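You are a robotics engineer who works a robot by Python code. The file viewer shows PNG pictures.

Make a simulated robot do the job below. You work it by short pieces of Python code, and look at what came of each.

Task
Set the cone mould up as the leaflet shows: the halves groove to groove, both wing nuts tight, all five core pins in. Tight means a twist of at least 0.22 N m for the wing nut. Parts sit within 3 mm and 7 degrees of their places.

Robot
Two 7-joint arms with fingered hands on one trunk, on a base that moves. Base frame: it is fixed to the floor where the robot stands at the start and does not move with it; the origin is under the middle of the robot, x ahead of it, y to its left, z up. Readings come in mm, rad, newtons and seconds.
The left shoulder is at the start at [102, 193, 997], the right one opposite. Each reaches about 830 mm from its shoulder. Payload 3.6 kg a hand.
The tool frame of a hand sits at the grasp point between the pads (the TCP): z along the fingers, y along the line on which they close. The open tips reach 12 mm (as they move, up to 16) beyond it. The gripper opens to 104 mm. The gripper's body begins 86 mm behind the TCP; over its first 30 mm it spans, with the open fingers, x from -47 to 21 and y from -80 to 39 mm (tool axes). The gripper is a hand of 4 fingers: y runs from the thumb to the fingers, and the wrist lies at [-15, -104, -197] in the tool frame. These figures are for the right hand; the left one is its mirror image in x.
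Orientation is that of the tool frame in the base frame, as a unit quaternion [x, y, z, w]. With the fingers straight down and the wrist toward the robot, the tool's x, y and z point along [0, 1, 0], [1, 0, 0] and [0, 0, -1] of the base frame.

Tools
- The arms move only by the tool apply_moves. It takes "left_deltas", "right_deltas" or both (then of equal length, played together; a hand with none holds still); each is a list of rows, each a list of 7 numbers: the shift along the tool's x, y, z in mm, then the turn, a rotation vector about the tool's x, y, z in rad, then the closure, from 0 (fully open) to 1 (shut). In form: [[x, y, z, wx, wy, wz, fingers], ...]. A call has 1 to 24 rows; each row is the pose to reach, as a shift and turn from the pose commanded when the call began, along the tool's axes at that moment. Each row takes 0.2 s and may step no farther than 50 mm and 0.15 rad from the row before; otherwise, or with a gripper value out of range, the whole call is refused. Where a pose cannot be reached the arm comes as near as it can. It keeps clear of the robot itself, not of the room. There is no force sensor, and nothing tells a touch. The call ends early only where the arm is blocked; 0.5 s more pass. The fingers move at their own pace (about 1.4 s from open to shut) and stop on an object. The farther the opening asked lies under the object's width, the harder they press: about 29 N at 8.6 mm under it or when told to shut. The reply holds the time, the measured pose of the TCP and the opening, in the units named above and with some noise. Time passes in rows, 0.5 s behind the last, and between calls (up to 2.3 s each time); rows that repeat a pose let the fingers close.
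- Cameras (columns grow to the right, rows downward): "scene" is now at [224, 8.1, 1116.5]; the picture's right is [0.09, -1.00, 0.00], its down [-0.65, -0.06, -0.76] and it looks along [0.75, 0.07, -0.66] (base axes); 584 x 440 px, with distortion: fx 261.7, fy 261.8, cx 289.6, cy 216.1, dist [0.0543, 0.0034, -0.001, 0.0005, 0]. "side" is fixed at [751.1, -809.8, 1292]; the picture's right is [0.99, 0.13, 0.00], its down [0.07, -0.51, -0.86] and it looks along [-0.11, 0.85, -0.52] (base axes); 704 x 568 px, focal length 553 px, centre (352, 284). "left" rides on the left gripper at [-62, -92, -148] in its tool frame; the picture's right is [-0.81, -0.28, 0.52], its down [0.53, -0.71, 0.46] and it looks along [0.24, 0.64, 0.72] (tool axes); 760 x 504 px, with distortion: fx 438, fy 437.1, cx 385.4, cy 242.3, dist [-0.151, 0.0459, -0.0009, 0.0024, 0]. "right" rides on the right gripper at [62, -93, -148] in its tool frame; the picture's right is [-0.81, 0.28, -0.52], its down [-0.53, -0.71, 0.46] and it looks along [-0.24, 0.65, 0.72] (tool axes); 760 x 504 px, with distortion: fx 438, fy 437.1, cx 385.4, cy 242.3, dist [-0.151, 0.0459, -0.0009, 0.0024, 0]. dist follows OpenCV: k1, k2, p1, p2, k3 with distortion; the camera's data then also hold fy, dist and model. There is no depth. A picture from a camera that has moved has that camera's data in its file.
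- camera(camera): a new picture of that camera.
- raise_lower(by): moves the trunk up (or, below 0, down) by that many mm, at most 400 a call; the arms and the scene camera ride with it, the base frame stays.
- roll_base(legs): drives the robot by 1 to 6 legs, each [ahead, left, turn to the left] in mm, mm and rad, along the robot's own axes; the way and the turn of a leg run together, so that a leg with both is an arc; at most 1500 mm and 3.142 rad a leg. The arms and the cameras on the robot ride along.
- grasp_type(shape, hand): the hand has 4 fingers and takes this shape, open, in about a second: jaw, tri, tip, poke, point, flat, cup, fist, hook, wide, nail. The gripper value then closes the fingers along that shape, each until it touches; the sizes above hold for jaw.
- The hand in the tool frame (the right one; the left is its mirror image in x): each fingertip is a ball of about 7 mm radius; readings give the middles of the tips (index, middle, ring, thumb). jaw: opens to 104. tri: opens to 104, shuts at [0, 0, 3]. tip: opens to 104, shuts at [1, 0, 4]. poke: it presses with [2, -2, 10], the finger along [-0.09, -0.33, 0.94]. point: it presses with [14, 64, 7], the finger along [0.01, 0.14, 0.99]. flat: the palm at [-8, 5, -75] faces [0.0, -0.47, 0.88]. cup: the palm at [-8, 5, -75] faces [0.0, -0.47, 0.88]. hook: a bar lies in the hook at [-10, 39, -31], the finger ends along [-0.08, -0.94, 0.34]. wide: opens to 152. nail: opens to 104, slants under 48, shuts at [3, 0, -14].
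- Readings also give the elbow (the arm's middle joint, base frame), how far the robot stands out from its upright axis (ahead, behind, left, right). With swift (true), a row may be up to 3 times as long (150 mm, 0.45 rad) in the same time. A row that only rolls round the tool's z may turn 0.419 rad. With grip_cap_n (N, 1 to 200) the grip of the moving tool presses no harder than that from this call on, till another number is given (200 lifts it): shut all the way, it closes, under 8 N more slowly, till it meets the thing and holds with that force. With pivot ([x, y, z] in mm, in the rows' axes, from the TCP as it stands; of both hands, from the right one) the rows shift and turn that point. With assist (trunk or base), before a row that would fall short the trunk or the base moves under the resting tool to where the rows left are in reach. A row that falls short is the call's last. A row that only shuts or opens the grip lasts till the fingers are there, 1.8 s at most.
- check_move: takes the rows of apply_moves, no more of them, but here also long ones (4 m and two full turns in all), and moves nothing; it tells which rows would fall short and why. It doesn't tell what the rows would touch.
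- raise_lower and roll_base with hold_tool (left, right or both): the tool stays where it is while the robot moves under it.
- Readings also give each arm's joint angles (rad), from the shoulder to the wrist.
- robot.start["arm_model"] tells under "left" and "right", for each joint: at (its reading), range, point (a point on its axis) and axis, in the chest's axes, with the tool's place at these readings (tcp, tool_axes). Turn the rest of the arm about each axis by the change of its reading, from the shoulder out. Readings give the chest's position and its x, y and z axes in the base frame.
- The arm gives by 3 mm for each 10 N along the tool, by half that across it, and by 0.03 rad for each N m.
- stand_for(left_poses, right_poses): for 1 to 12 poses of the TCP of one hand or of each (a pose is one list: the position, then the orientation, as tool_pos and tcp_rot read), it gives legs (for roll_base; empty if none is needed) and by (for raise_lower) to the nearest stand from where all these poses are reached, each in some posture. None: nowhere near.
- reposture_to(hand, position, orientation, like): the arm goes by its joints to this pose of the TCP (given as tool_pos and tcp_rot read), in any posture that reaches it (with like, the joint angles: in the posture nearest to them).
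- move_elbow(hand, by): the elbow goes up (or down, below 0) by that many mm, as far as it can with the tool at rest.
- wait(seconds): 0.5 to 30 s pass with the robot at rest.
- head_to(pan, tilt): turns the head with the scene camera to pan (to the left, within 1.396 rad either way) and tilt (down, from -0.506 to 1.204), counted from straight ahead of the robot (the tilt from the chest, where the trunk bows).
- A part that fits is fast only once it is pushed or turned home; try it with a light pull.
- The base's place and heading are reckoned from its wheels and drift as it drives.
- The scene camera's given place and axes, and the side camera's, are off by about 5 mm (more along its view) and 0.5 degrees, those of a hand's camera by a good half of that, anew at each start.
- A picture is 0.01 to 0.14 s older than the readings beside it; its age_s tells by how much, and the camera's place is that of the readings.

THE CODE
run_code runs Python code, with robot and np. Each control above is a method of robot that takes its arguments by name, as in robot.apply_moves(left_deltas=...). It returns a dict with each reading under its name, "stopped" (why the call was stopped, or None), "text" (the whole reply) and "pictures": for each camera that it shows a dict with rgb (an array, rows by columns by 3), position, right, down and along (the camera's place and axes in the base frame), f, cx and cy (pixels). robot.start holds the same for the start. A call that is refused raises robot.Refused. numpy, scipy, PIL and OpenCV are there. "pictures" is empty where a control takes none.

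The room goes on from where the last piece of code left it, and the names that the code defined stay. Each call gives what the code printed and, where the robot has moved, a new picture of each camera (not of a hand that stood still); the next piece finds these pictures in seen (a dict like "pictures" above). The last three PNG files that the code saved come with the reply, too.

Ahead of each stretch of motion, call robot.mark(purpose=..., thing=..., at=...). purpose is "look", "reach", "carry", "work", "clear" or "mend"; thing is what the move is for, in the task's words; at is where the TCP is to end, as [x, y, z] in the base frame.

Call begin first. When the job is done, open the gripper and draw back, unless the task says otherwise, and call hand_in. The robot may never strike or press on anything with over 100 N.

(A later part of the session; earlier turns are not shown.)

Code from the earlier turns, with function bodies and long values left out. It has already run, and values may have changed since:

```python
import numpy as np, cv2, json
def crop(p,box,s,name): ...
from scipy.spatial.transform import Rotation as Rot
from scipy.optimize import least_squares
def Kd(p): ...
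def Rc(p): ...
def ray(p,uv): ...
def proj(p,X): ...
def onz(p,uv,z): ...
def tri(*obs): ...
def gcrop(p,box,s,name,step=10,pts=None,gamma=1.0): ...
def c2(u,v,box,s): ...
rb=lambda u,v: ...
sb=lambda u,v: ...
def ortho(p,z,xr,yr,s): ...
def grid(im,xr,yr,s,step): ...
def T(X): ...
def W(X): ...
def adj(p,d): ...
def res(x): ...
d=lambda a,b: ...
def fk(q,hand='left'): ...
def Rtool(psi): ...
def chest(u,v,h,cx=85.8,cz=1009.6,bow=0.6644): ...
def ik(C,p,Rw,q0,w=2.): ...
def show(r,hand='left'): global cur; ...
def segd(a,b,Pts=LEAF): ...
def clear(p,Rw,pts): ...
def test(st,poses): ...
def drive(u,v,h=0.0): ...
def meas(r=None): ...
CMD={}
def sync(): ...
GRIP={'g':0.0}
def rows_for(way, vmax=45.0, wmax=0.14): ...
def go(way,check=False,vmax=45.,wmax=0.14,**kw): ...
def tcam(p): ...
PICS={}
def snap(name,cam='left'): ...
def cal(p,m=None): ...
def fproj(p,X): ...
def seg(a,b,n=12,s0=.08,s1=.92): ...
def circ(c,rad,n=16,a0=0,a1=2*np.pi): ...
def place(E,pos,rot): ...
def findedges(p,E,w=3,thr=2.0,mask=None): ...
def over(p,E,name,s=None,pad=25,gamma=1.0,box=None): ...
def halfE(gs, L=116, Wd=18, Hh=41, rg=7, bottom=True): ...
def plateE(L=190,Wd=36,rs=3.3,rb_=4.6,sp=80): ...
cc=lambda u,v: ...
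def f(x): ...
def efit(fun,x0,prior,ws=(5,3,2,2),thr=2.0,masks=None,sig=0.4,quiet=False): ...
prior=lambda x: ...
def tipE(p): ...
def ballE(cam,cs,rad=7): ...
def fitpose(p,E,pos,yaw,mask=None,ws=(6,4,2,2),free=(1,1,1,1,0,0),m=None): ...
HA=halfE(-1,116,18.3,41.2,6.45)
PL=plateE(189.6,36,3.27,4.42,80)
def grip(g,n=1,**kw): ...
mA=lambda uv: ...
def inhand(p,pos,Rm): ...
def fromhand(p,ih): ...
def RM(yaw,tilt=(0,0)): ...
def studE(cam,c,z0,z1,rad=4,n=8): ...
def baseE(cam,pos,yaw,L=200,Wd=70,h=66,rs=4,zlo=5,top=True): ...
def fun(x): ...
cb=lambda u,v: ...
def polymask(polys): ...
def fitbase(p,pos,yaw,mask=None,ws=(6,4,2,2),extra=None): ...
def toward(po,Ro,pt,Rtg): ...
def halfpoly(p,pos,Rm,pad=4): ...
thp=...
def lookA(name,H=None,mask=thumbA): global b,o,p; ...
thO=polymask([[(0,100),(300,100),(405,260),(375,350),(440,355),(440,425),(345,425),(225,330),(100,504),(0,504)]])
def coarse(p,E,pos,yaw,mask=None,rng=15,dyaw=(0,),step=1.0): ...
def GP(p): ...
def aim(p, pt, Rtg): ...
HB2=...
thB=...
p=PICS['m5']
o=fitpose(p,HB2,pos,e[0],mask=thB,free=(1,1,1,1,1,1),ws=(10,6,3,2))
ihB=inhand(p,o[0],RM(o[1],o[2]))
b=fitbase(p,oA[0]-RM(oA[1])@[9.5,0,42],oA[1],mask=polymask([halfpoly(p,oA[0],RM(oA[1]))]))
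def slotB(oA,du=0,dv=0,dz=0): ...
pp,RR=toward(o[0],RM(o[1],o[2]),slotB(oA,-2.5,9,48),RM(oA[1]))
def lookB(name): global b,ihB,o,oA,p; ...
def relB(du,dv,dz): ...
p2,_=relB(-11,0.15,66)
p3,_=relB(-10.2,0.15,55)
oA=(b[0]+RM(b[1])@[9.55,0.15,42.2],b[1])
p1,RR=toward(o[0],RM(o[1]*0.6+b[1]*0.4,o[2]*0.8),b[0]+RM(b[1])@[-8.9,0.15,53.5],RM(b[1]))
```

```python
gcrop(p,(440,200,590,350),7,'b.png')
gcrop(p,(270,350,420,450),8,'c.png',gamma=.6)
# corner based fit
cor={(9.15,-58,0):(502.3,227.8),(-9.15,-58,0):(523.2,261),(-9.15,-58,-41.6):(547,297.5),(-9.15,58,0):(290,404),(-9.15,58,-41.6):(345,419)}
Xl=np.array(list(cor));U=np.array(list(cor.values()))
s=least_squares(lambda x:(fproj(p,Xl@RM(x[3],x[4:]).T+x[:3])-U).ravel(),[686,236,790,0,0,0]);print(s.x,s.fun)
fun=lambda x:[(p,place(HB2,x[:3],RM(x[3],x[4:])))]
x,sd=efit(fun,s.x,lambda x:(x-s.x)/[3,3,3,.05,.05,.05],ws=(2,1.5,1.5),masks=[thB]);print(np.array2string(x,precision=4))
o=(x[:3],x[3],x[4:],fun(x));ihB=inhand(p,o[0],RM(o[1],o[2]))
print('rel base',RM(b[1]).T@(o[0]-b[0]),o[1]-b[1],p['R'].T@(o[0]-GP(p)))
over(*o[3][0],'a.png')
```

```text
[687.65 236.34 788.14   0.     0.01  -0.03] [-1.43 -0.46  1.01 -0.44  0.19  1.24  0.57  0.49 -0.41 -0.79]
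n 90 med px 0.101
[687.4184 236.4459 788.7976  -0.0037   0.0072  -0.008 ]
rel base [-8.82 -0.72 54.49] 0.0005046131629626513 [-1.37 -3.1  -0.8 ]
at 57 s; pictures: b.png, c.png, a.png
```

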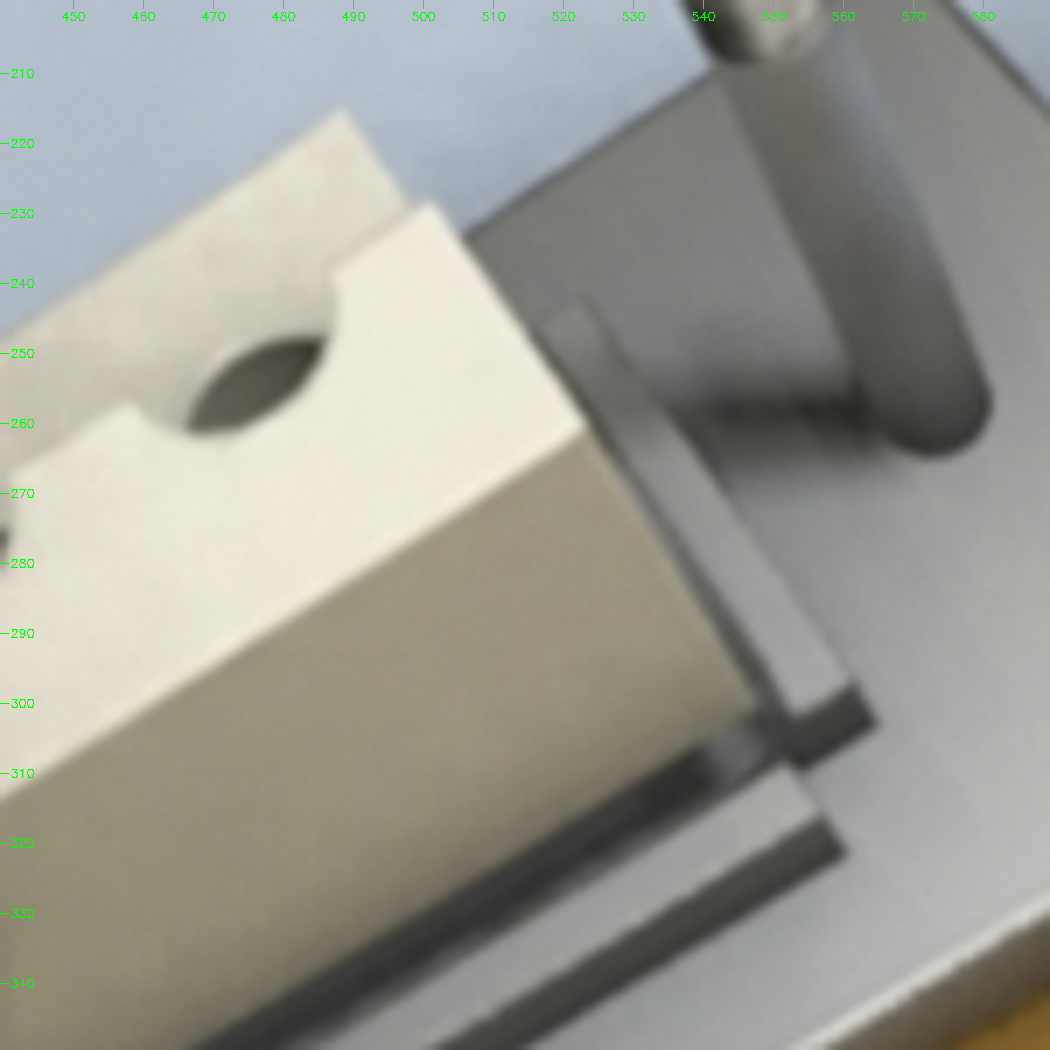

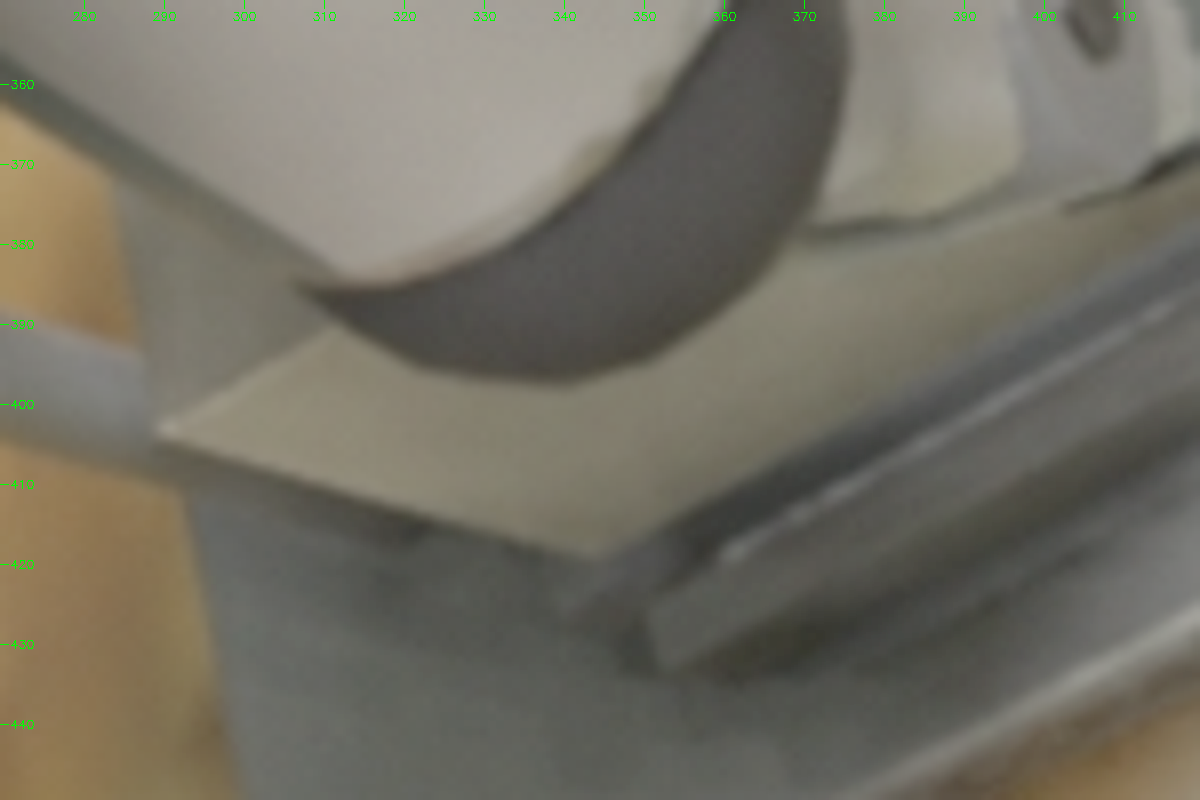

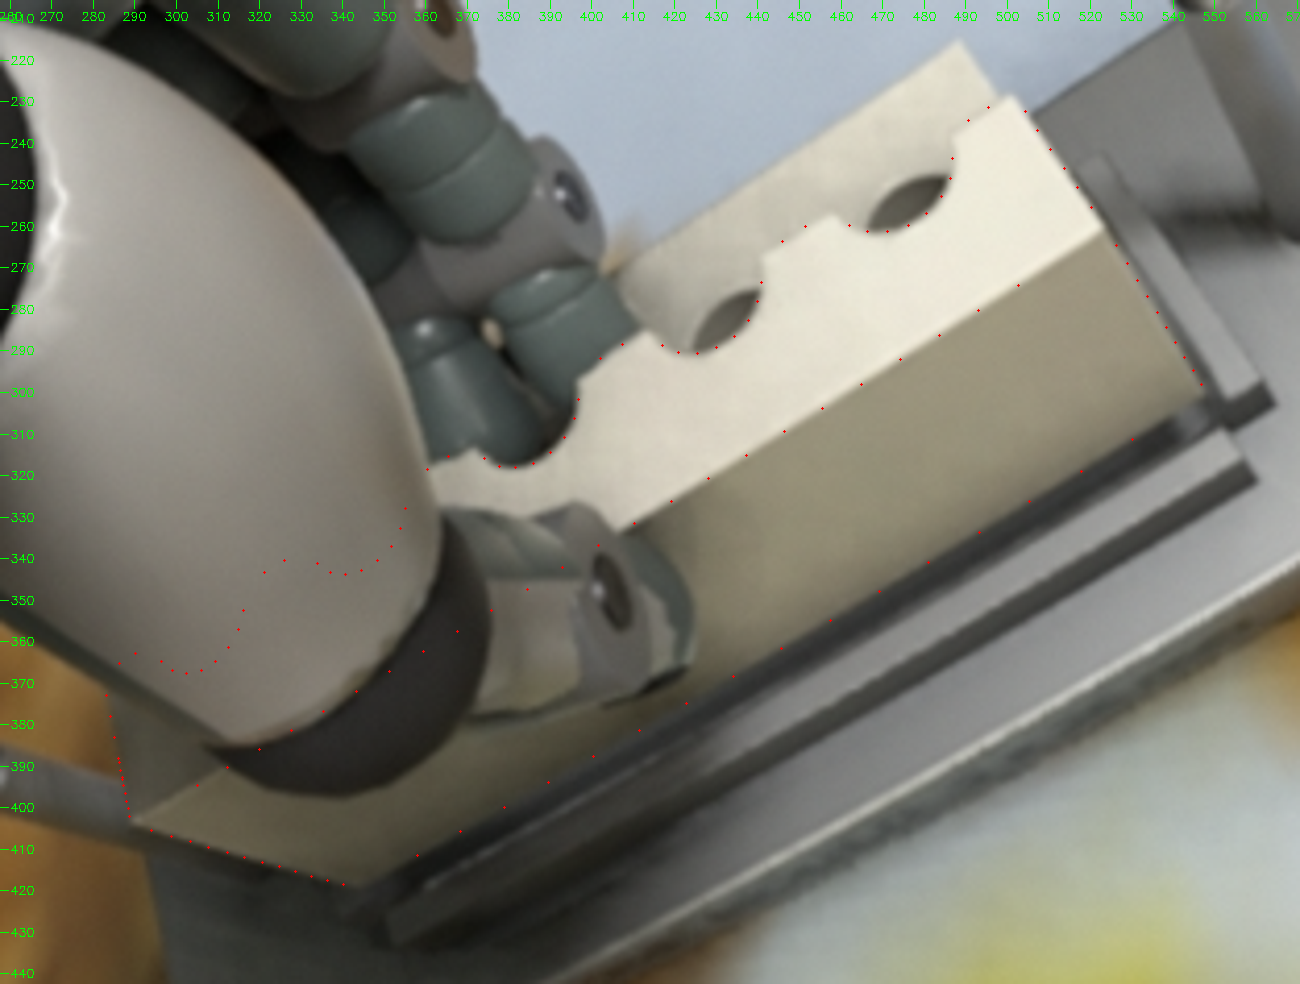

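```python
r=go([(CMD['p']+[0,0.8,1.2],CMD['R'],1,1)])
robot.mark(purpose='clear',thing='second mould half',at=list(W((702,258,880))))
r=grip(0.72)
r=go([(CMD['p']+[0,2,20],CMD['R'],.7,1),((702,258,870),Rtool(-0.06),.6)])
p=snap('m9')
def pairE():
    E=[seg((18.3,-58,0),(18.3,58,0),24),seg((-18.3,-58,0),(-18.3,58,0),24),seg((-18.3,-58,0),(18.3,-58,0),10),seg((-18.3,58,0),(18.3,58,0),10)]
    for k in range(-2,3):E.append(circ((0,22*k,0),6.45,14))
    return np.vstack(E)
PAIR=pairE()
o=fitpose(p,PAIR,b[0]+[0,0,42.2],b[1],mask=thO,free=(1,1,1,1,1,1),ws=(4,3,2))
print('rel',RM(b[1]).T@(o[0]-b[0]))
over(*o[3][0],'a.png',pad=70)
```

```text
t 56.9 stop None T [687.76 241.44 787.3 ] rpy [-0.006 -0.005 -0.035] open 9.4 elb [ 471.  518. 1052.] q [ 1.42  1.06 -1.34  1.98  0.48 -1.2   1.41] base [124.88 158.91] 0.019 chest [117.3, 192.1, 1165.2]
  meas-cmd [-1.3  -0.05  0.36] [-0.0004  0.0047  0.0043]
t 58.2 stop None T [688.12 241.84 787.4 ] rpy [-0.007 -0.008 -0.037] open 31.9 elb [ 469.  519. 1055.] q [ 1.42  1.06 -1.34  1.98  0.48 -1.2   1.41] base [124.88 158.91] 0.019 chest [117.3, 192.1, 1165.2]
  meas-cmd [-0.95  0.35  0.46] [-0.0009  0.002   0.0027]
t 59.4 stop None T [700.73 257.03 871.1 ] rpy [ 0.     0.    -0.062] open 42.2 elb [ 467.  535. 1090.] q [ 1.58  1.15 -1.27  2.06  0.71 -1.28  1.25] base [124.88 158.91] 0.019 chest [117.3, 192.1, 1165.5]
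  meas-cmd [-1.27 -0.97  1.1 ] [ 0.      0.     -0.0022]
n 117 med px 0.332
 pos [695.9  236.61 780.51] yaw 0.0075 tilt 0.0512 0.1007 sd [0.106 0.058 0.266 0.004 0.008 0.006]
rel [-0.33 -0.52 46.2 ]
at 59 s; pictures: scene, left, side, a.png
```

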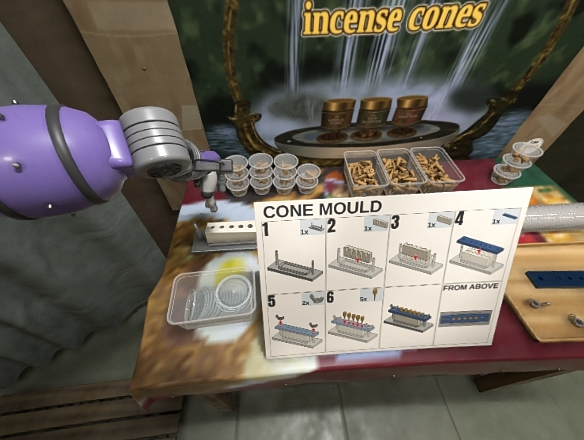

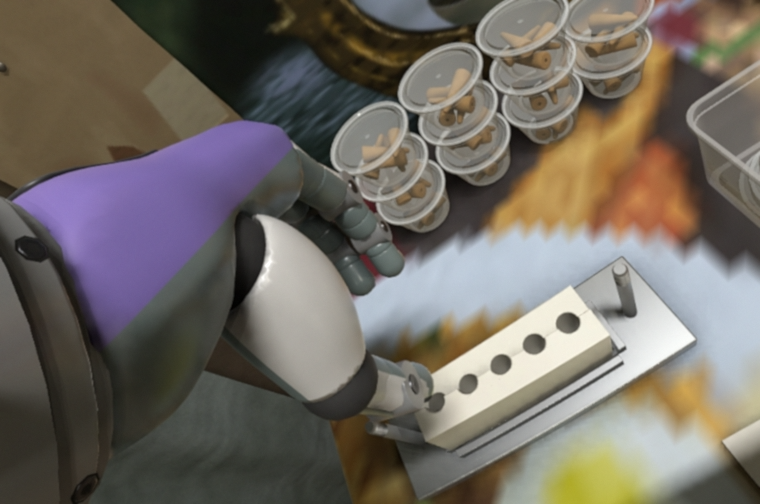

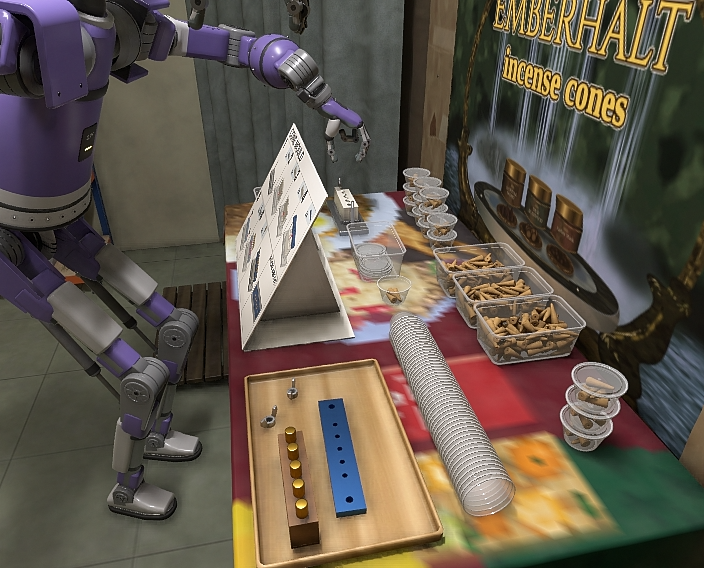

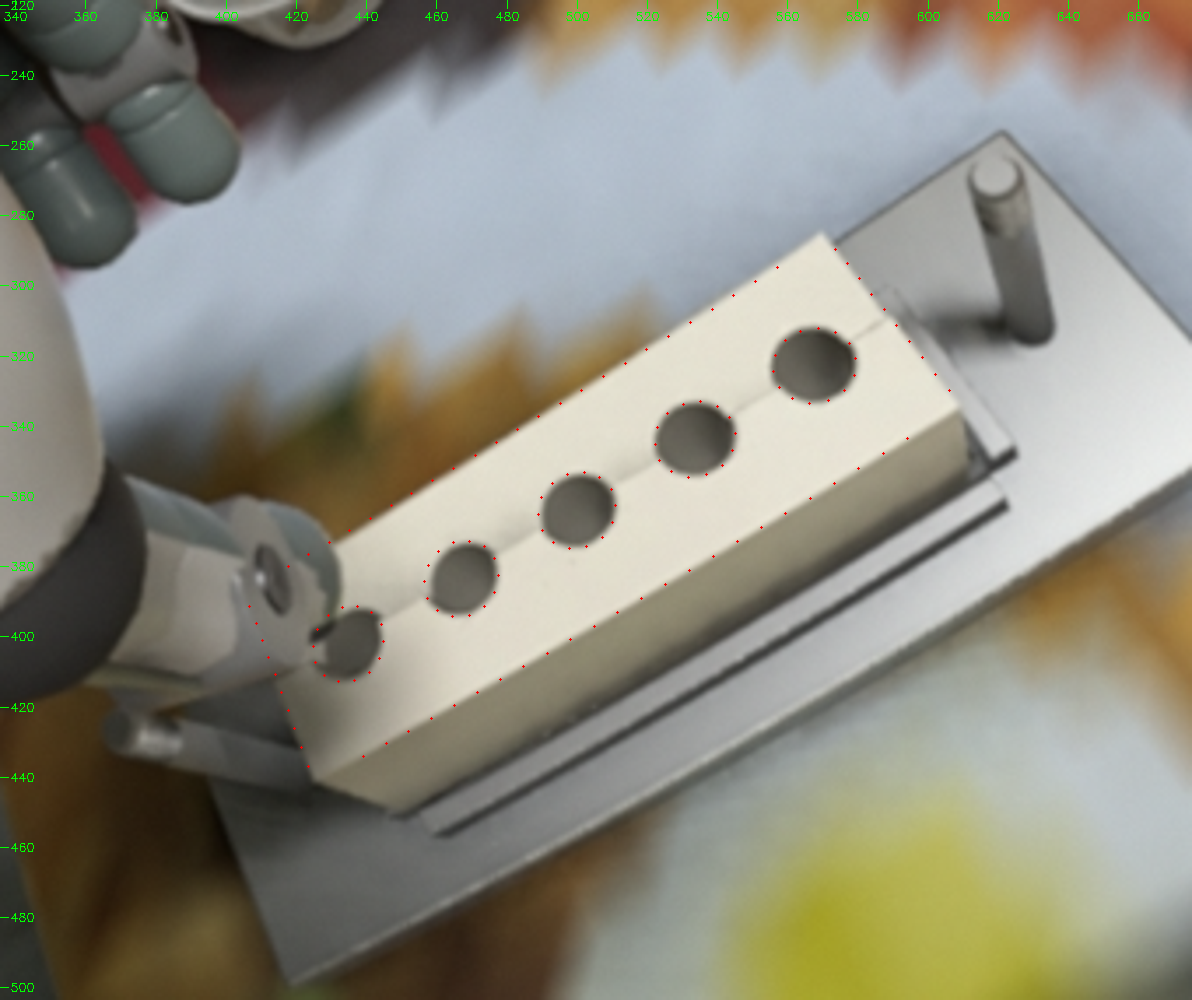

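```python
def topE(gs):
    E=[seg((-gs*9.15,-58,0),(-gs*9.15,58,0),24),seg((-9.15,-58,0),(9.15,-58,0),6,.15,.85),seg((-9.15,58,0),(9.15,58,0),6,.15,.85)]
    for k in range(-2,3): E.append(circ((gs*9.15,22*k,0),6.45,8,*((-1.0,1.0) if gs<0 else (np.pi-1.0,np.pi+1.0))))
    return np.vstack(E)
b=fitbase(p,b[0],b[1],mask=polymask([[(0,100),(300,100),(405,260),(375,350),(440,355),(440,425),(345,425),(225,330),(100,504),(0,504)],[(415,385),(570,282),(615,335),(615,360),(450,455),(415,440)]]))
oA=fitpose(p,topE(-1),b[0]+RM(b[1])@[9.55,.15,42.2],b[1],mask=thO,ws=(3,2,2))
print('A rel',RM(b[1]).T@(oA[0]-b[0]))
EB=np.vstack([topE(1),seg((-9.15,-58,0),(-9.15,-58,-41.6),8),seg((-9.15,58,0),(-9.15,58,-41.6),10),seg((-9.15,-58,-41.6),(-9.15,58,-41.6),16)])
cor={(9.15,-58,0):(590.5,308),(-9.15,-58,0):(608.5,335),(-9.15,-58,-41.6):(611.5,353),(-9.15,58,0):(425.5,441.5),(-9.15,58,-41.6):(449,451.5)}
Xl=np.array(list(cor));U=np.array(list(cor.values()))
s=least_squares(lambda x:(fproj(p,Xl@RM(x[3],x[4:]).T+x[:3])-U).ravel(),[686,236,780,0,0,0]);print(s.x,s.fun)
fun=lambda x:[(p,place(EB,x[:3],RM(x[3],x[4:])))]
x,sd=efit(fun,s.x,lambda x:(x-s.x)/[3,3,3,.05,.05,.05],ws=(2,1.5,1.5),masks=[thO]);print(np.array2string(x,precision=4),sd)
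print('B rel',RM(b[1]).T@(x[:3]-b[0]))
over(p,np.vstack([fun(x)[0][1],oA[3][0][1]]),'a.png')
s_=snap('sm9','scene');gcrop(s_,(185,205,265,260),14,'b.png',gamma=.8)
s_=snap('ss9','side');gcrop(s_,(325,175,370,235),15,'c.png',gamma=.9)
```

```text
n 89 med px 0.309
 base [695.84 236.66 734.74] yaw -0.0006 [0.056 0.045 0.167 0.001]
n 59 med px 0.083
 pos [705.64 236.94 776.92] yaw -0.0025 tilt 0.0000 0.0000 sd [0.189 0.062 0.437 0.002 0.    0.   ]
A rel [ 9.8   0.29 42.19]
[686.41 236.07 782.86   0.01   0.08  -0.03] [-1.51 -0.53  1.42 -1.02 -0.25  2.09 -0.05  1.26  0.38 -1.77]
n 91 med px 0.129
[687.0687 236.2694 781.2534   0.0059   0.0797  -0.0022] [0.08 0.07 0.24 0.   0.   0.  ]
B rel [-8.77 -0.4  46.52]
at 59 s; pictures: a.png, b.png, c.png
```

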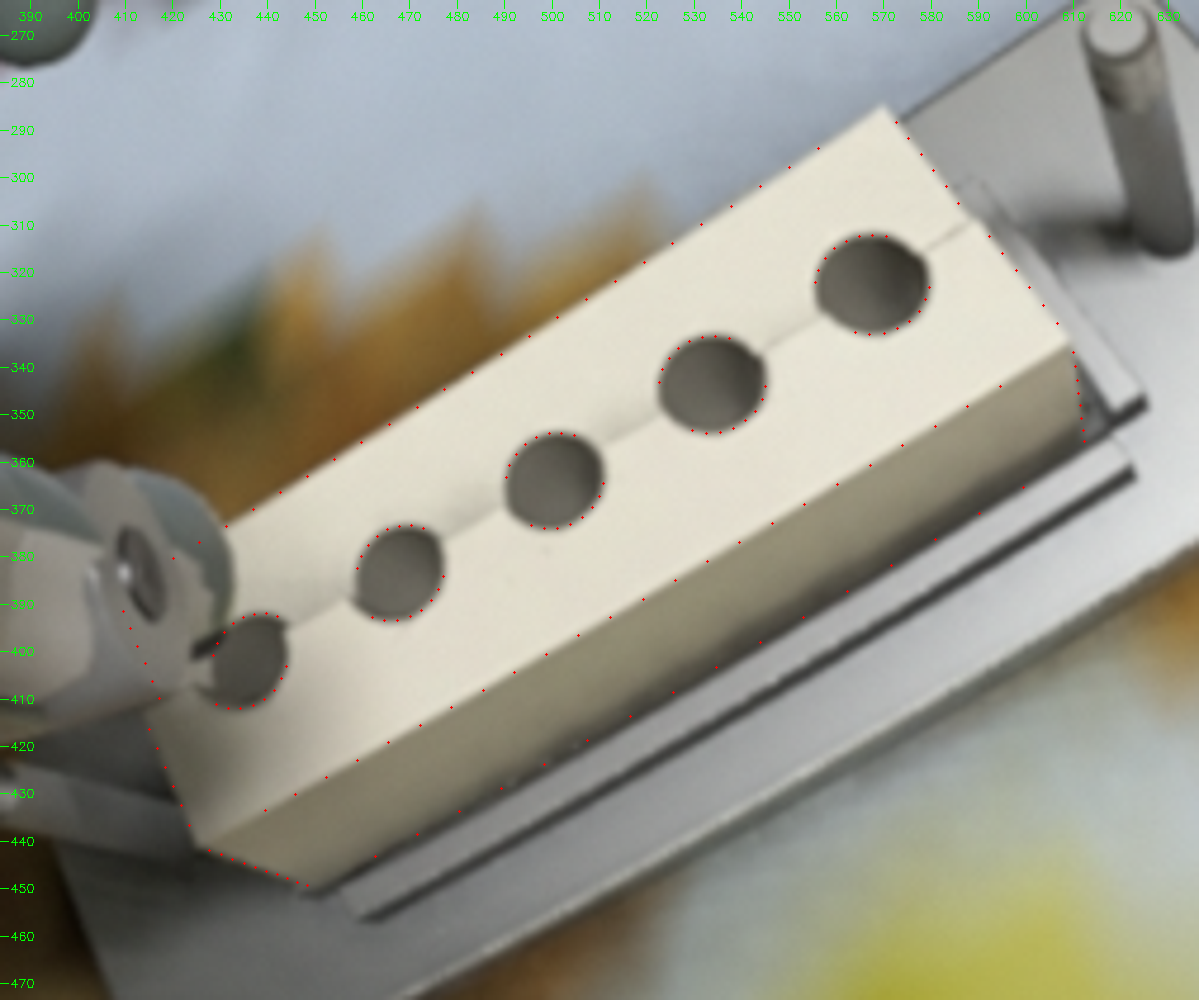

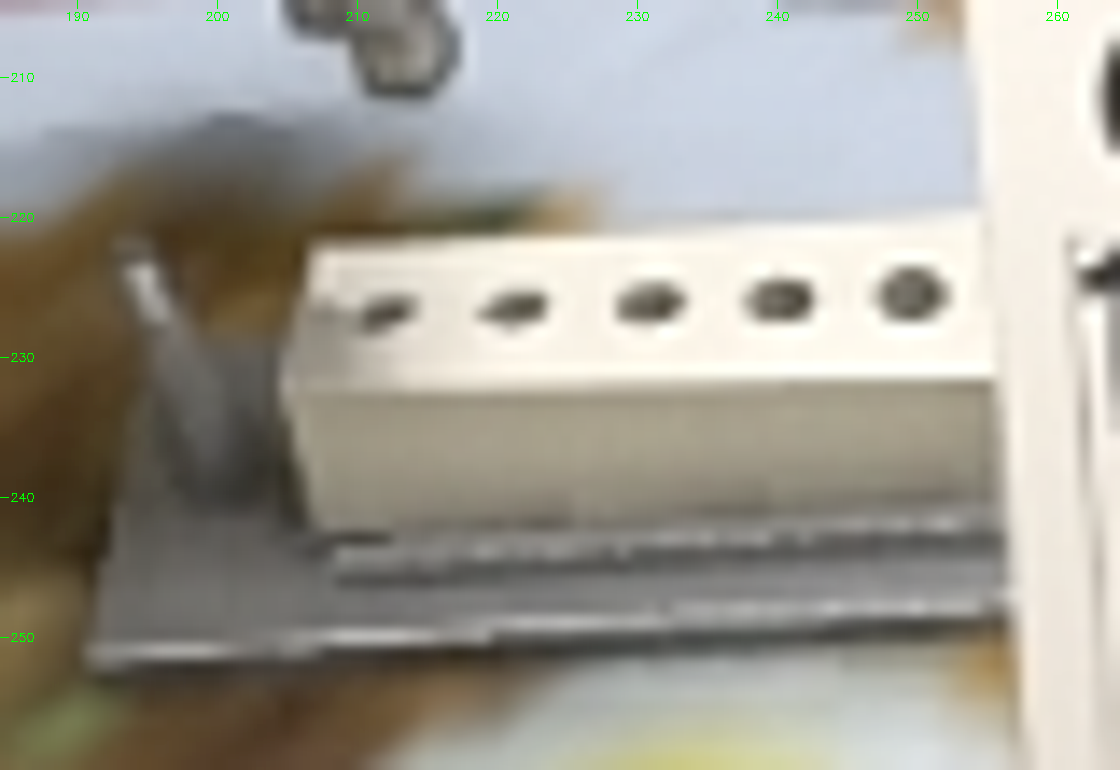

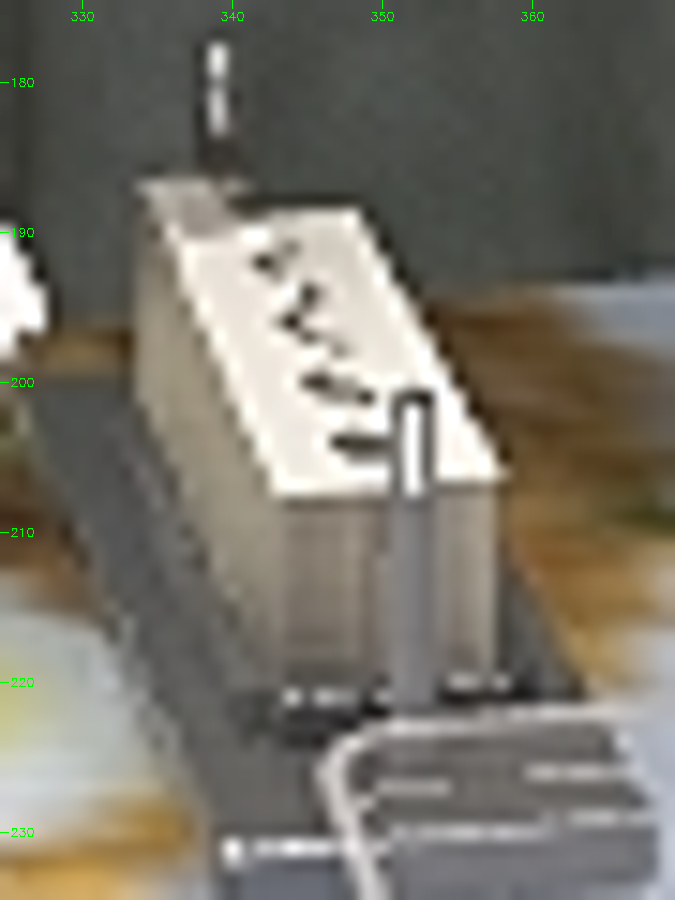

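```python
robot.mark(purpose='mend',thing='second mould half',at=list(W((672,262,793))))
ct=b[0]+RM(b[1])@[-12.5-12,30,0];ct[2]=781.25+38*0.08+10.5
pp,RR=aim(p,ct,Rtool(-0.06))
r=go([(pp+[0,2,25],RR,.9,2),(pp+[0,0,4],RR,.9,2)])
p=snap('m10');print(p['tips'],GP(p))
oA=fitpose(p,topE(-1),oA[0],oA[1],mask=polymask([thp]),ws=(5,3,2))
tips=GP(p)+np.array(p['tips'])@p['R'].T;print(tips-(oA[0]-[9.8,.3,0]))
```

```text
t 60.7 stop None T [670.63 270.93 796.5 ] rpy [ 0.     0.    -0.062] open 12.3 elb [ 450.  548. 1070.] q [ 1.39  1.18 -1.33  2.08  0.5  -1.16  1.38] base [124.88 158.91] 0.019 chest [117.2, 192.1, 1165.5]
  meas-cmd [-0.12 -0.3   2.11] [ 0.      0.     -0.0044]
[[-8.5, 12.4, 2.9], [8.6, 10.9, 3.7], [25.1, -7.0, -55.1], [0.9, -11.1, 1.6]] [671.7  268.68 798.3 ]
n 50 med px 0.229
 pos [705.26 237.29 776.51] yaw 0.0021 tilt -0.0000 0.0000 sd [0.279 0.067 0.361 0.002 0.    0.   ]
[[-11.92  22.43  18.89]
 [-12.35  39.59  18.09]
 [-29.19  57.18  76.89]
 [-34.79  33.28  20.19]]
at 61 s; pictures: scene, left, side
```

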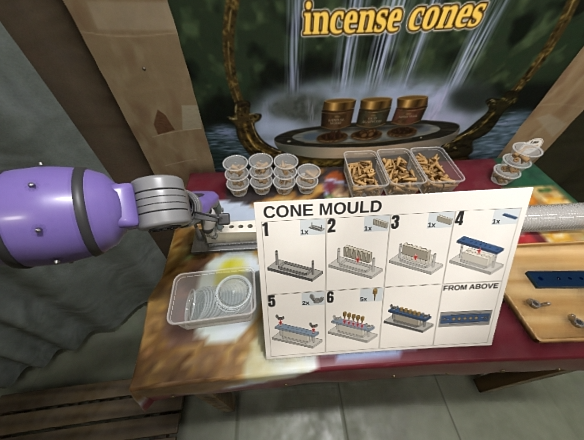

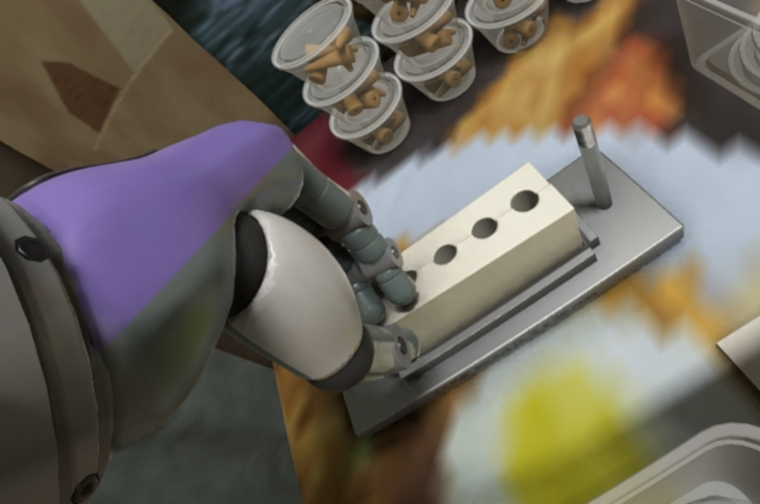

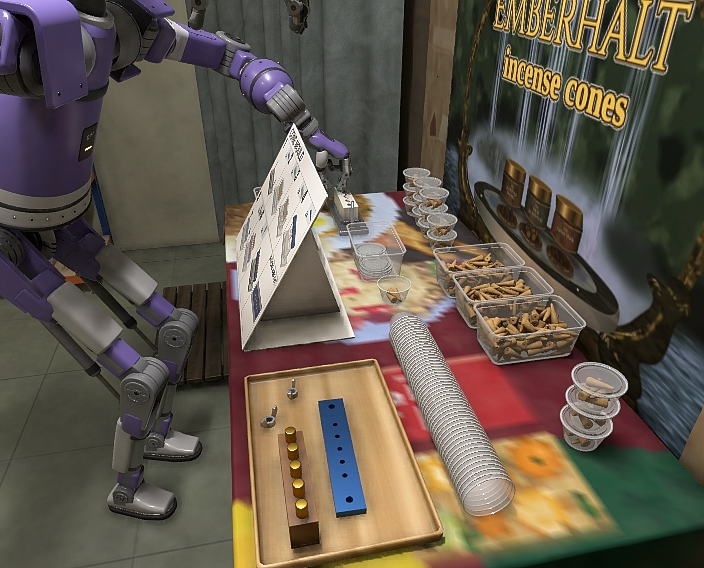

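```python
c0=CMD['p'].copy()
r=go([(c0+[0,0,-5.2],CMD['R'],.9,2),(c0+[0,-6,-5.7],CMD['R'],.9,3)])
p=snap('m11');print(p['tips'])
oA=fitpose(p,topE(-1),oA[0],oA[1],mask=polymask([thp]),ws=(5,3,2))
tips=GP(p)+np.array(p['tips'])@p['R'].T;print(tips-(oA[0]-[9.8,.3,0]))
over(p,np.vstack([oA[3][0][1],place(EB,oA[0]-[18.4,0,0],oA[1])]),'a.png',pad=50)
s_=snap('ss11','side');gcrop(s_,(325,175,370,235),15,'c.png',gamma=.9)
```

```text
t 62.2 stop None T [672.17 265.95 793.8 ] rpy [ 0.002 -0.009 -0.061] open 9.5 elb [ 451.  545. 1061.] q [ 1.38  1.16 -1.32  2.06  0.48 -1.16  1.39] base [124.88 158.91] 0.019 chest [116.7, 191.8, 1164.5]
  meas-cmd [1.42 0.71 5.11] [ 0.0011 -0.0089 -0.0028]
[[-8.8, 10.9, 3.6], [7.7, 8.9, 2.9], [25.1, -7.0, -55.1], [-0.3, -12.9, 3.8]]
n 46 med px 0.284
 pos [705.22 238.43 775.04] yaw 0.0028 tilt -0.0000 0.0000 sd [0.384 0.074 0.452 0.003 0.    0.   ]
[[-11.82  16.87  11.98]
 [-12.82  33.46  12.69]
 [-28.16  51.72  70.58]
 [-35.06  26.79  11.59]]
at 62 s; pictures: scene, left, side, a.png, c.png
```

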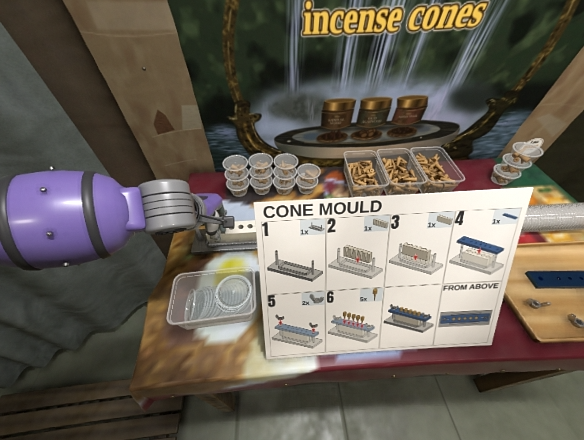

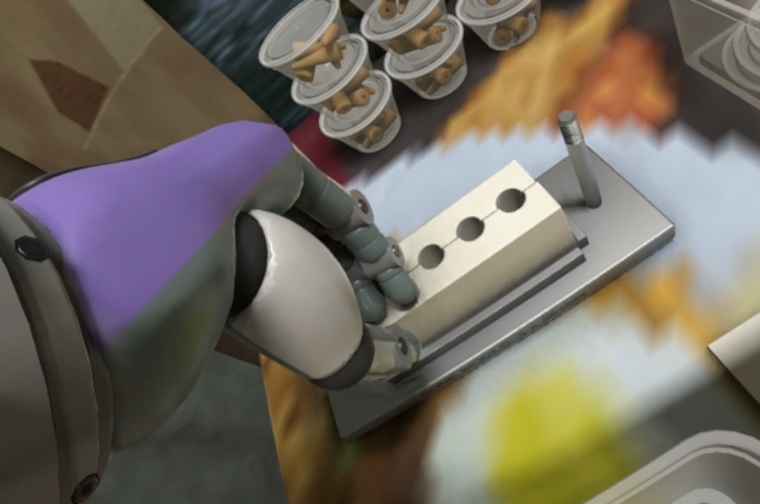

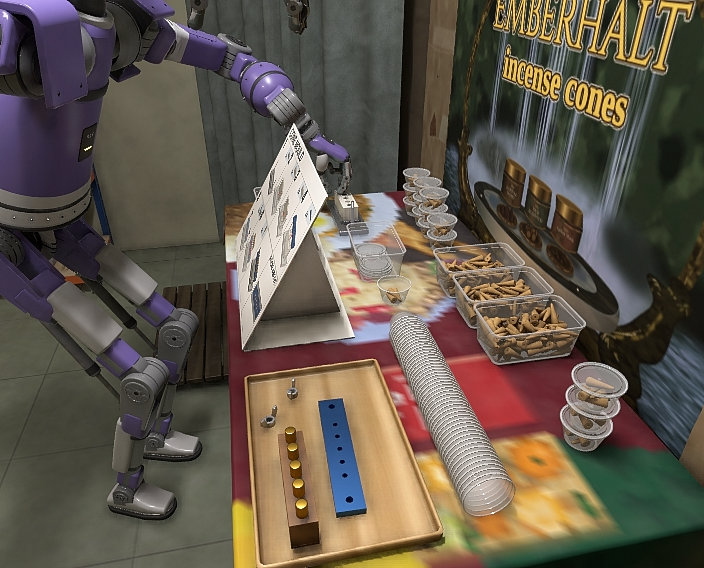

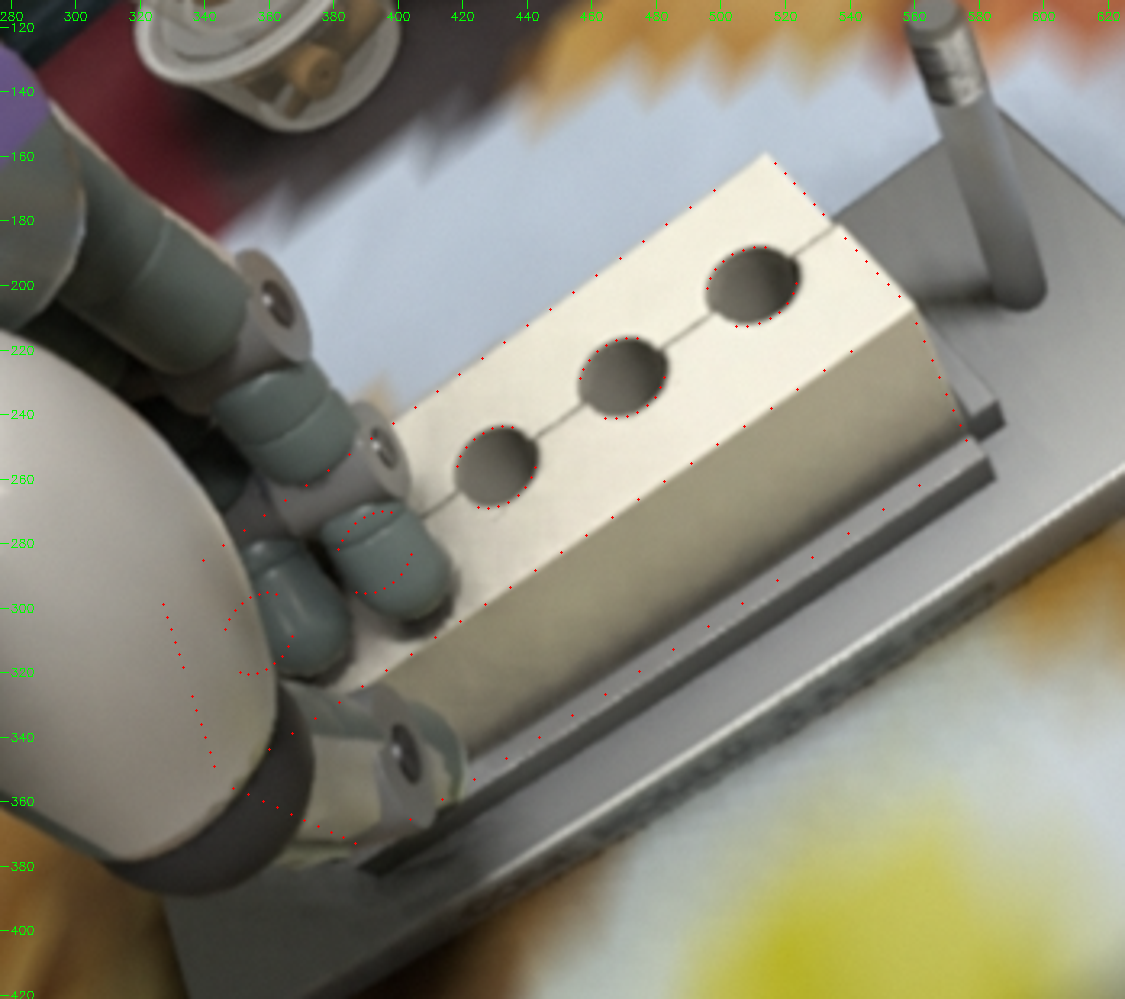

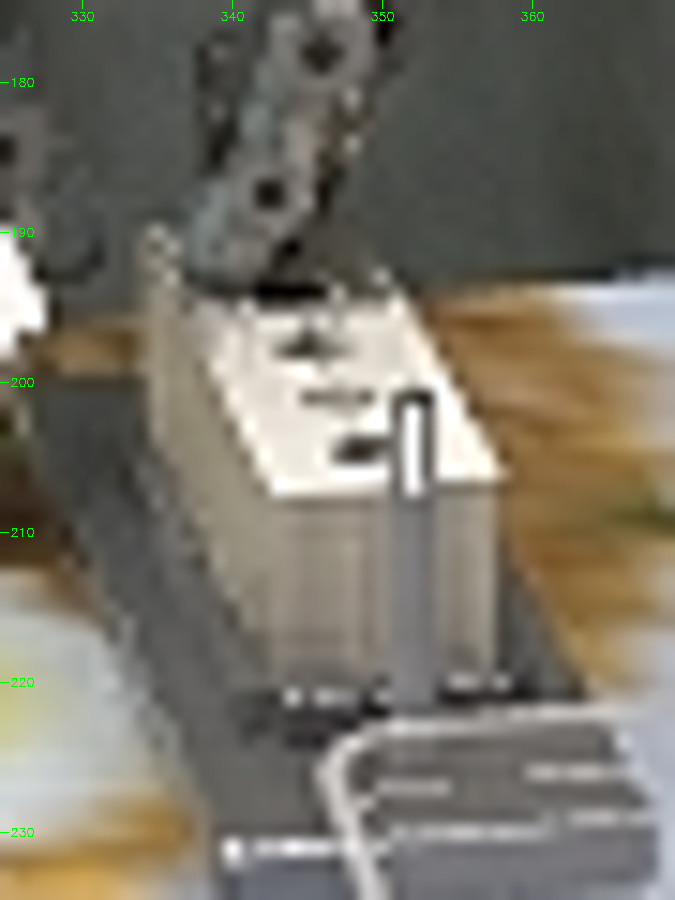

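```python
robot.mark(purpose='clear',thing='second mould half',at=list(W((702,258,880))))
r=go([(CMD['p']+[2,0,20],CMD['R'],.85,1),((702,258,880),Rtool(-0.05),.5)])
p=snap('m12')
b=fitbase(p,b[0],b[1],mask=polymask([[(0,100),(300,100),(405,260),(375,350),(445,355),(445,425),(345,425),(225,330),(100,504),(0,504)],[(415,390),(575,288),(618,340),(618,365),(450,460),(415,445)]]))
oA=fitpose(p,topE(-1),b[0]+RM(b[1])@[9.55,.15,42.2],b[1],mask=thO,ws=(3,2,2));print('A rel',RM(b[1]).T@(oA[0]-b[0]))
oB=fitpose(p,topE(1),b[0]+RM(b[1])@[-9,0,42.2],b[1],mask=thO,ws=(3,2,2),free=(1,1,1,1,1,0));print('B rel',RM(b[1]).T@(oB[0]-b[0]))
over(p,np.vstack([oA[3][0][1],oB[3][0][1]]),'a.png',pad=50)
BASE=dict(pos=b[0].copy(),yaw=b[1])
```

```text
t 63.5 stop None T [701.42 256.58 880.8 ] rpy [ 0.     0.    -0.052] open 45.8 elb [ 470.  536. 1092.] q [ 1.57  1.14 -1.23  2.06  0.73 -1.31  1.24] base [124.88 158.91] 0.019 chest [117.1, 191.6, 1167.0]
  meas-cmd [-0.58 -1.42  0.8 ] [ 0.      0.     -0.0022]
n 89 med px 0.34
 base [696.59 238.11 735.34] yaw -0.0011 [0.057 0.044 0.166 0.001]
n 63 med px 0.081
 pos [706.43 238.42 777.37] yaw -0.0024 tilt 0.0000 0.0000 sd [0.178 0.066 0.441 0.001 0.    0.   ]
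A rel [ 9.84  0.32 42.03]
n 75 med px 0.106
 pos [687.72 237.66 777.3 ] yaw 0.0058 tilt 0.0126 0.0000 sd [0.137 0.077 0.43  0.004 0.011 0.   ]
B rel [-8.86 -0.46 41.96]
at 64 s; pictures: scene, left, side, a.png
```

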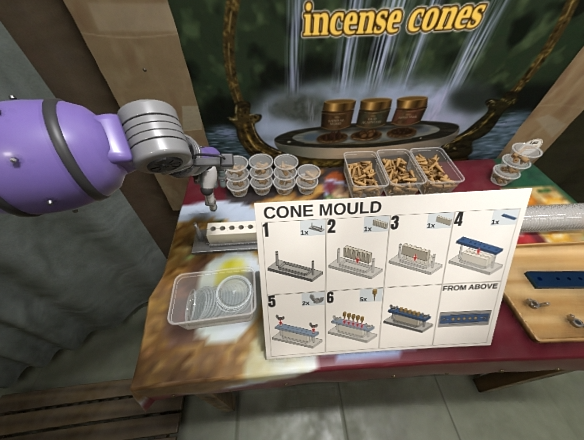

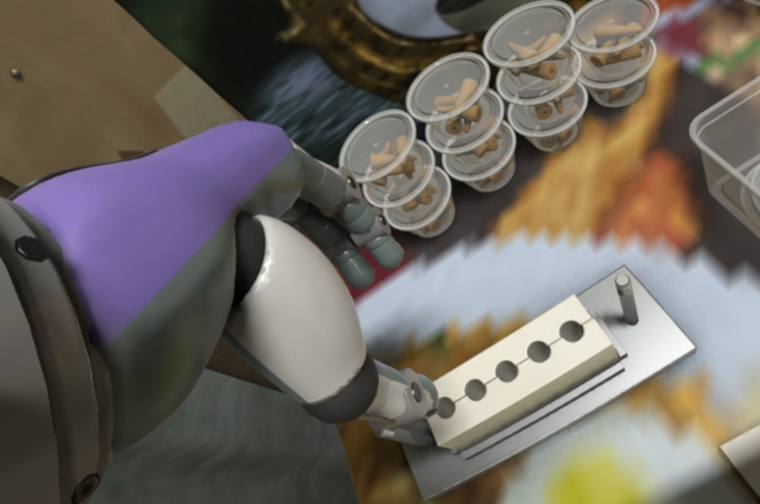

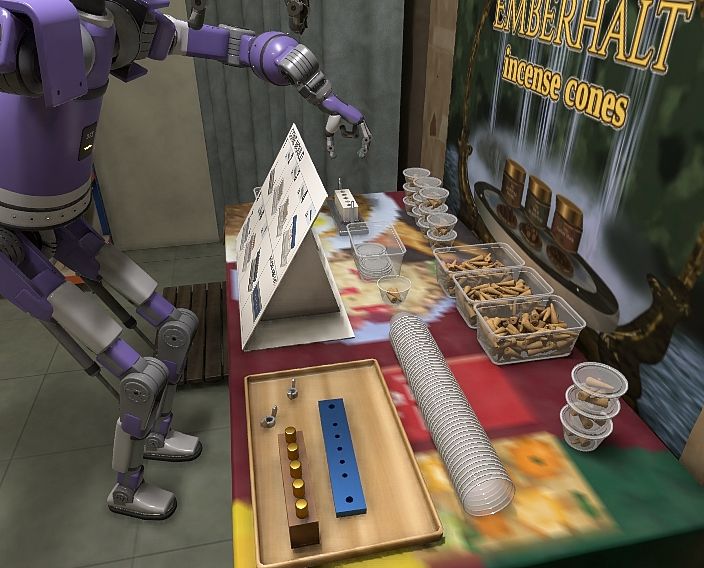

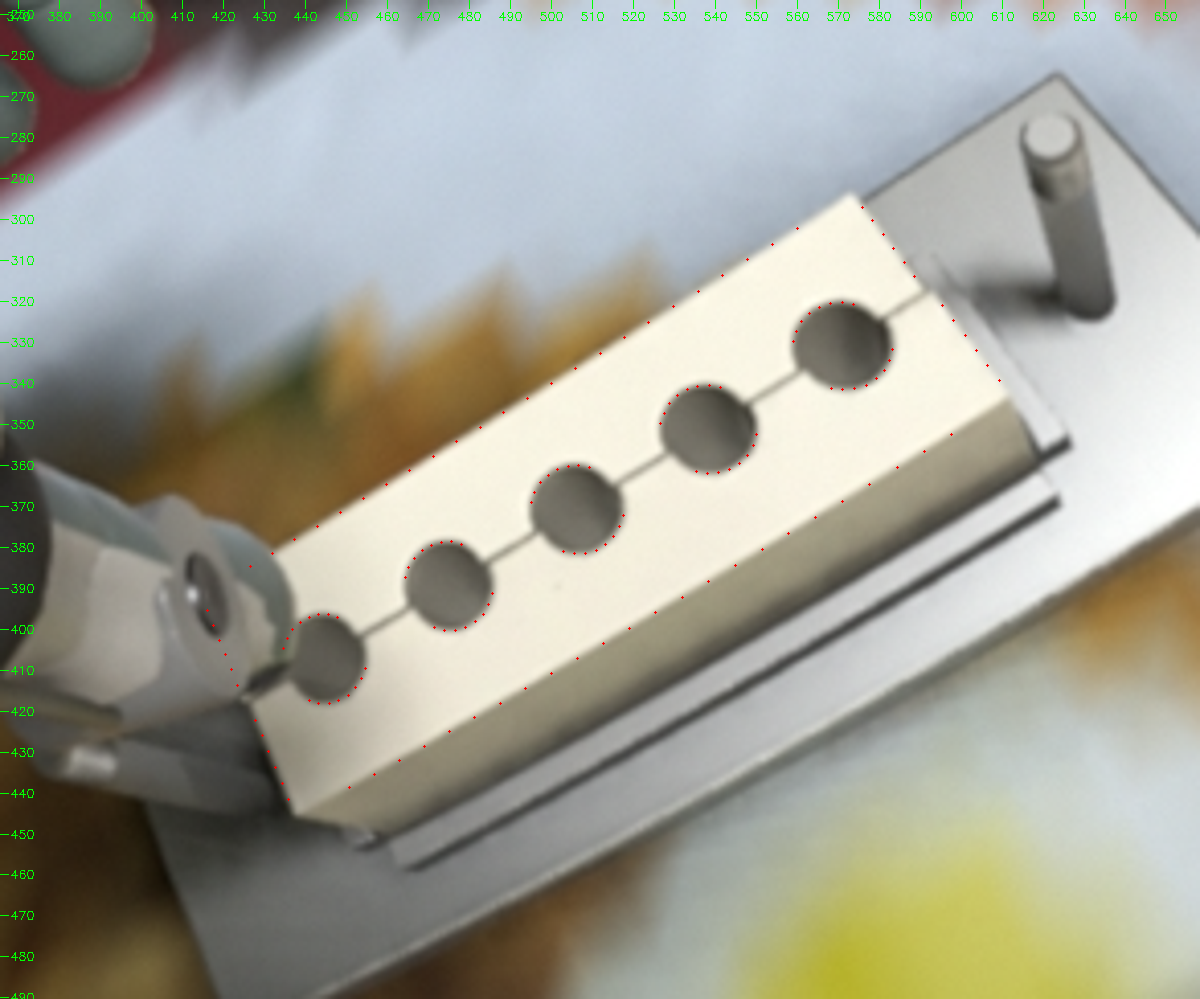

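```python
sp,ph=PICS['su2'],PICS['u2']
def onplane(p,uv,pt,n):
    o_,r_=ray(p,uv);return o_+r_*((pt-o_)@n)/(r_@n)
ref=onplane(sp,(377,461),ph['tcp'],ph['R'][:,0])
for uv in [(377,461),(371,464),(366,458),(364,450),(362,441),(358,433),(361,424),(366,408),(436,440),(433,454)]:
    print(uv,ph['R'].T@(onplane(sp,uv,ph['tcp'],ph['R'][:,0])-ref))
robot.mark(purpose='reach',thing='blue plate',at=list(W((535,-505,736))))
r=go([((704,250,960),Rtool(-0.04),.3),((690,215,1045),Rtool(-0.02),0)])
r=drive(0,-440)
r=robot.grasp_type(shape='jaw',hand='left');show(r);GRIP['g']=0;sync()
r=go([((555,-460,930),Rtool(-0.04),.25),((535,-500,830),Rtool(-0.045),.5)])
p=snap('v1')
pos,yaw=coarse(p,PL,[536,-511,735],-0.045,thO,dyaw=(-.015,0,.015))
oP=fitpose(p,PL,pos,yaw,mask=thO);over(*oP[3][0],'a.png',gamma=.7)
```

```text
(377, 461) [0. 0. 0.]
(371, 464) [-0.   -7.52  3.09]
(366, 458) [  0.   -13.94  -9.16]
(364, 450) [ -0.   -16.54 -23.5 ]
(362, 441) [  0.   -19.1  -39.15]
(358, 433) [  0.   -23.97 -53.41]
(361, 424) [ -0.   -20.46 -66.78]
(366, 408) [ -0.   -14.77 -90.02]
(436, 440) [ -0.    75.1  -15.67]
(433, 454) [ 0.   73.02  8.27]
t 65.0 stop None T [ 690.27  215.25 1045.9 ] rpy [-0.002 -0.001 -0.019] open 96.2 elb [ 510.  493. 1141.] q [ 1.94  0.99 -1.1   2.07  1.03 -1.73  1.21] base [124.88 158.91] 0.019 chest [116.6, 192.5, 1165.9]
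  meas-cmd [0.27 0.25 0.9 ] [-0.0016 -0.0011  0.0006]
t 71.0 stop None T [ 566.8  -381.52 1045.9 ] rpy [-0.002 -0.001 -0.012] open 98.3 elb [ 388. -106. 1142.] q [ 1.94  0.99 -1.1   2.07  1.03 -1.73  1.21] base [  -0.26 -444.15] 0.025 chest [198.6, -417.2, 1165.9]
t 71.9 stop None T [ 567.15 -381.74 1045.7 ] rpy [-0.002 -0.001 -0.012] open 98.4 elb [ 388. -106. 1142.] q [ 1.94  0.99 -1.1   2.07  1.03 -1.73  1.21] base [  -0.2  -444.28] 0.025 chest [199.1, -417.2, 1165.9]
t 73.9 stop None T [ 535.76 -500.11  831.3 ] rpy [-0.001  0.004 -0.041] open 54.8 elb [ 402. -193. 1035.] q [ 1.59  0.66 -1.4   1.94  0.52 -1.55  1.52] base [  -0.2  -444.28] 0.025 chest [199.0, -417.1, 1165.9]
  meas-cmd [ 0.76 -0.11  1.3 ] [-0.0006  0.0044  0.0044]
coarse (np.float64(1238.512333214597), np.float64(2.0), np.float64(-9.0), 0)
n 88 med px 0.104
 pos [ 538.12 -520.58  735.52] yaw -0.0463 tilt -0.0000 0.0000 sd [0.09  0.038 0.185 0.001 0.    0.   ]
at 74 s; pictures: scene, right, left, side, a.png
```

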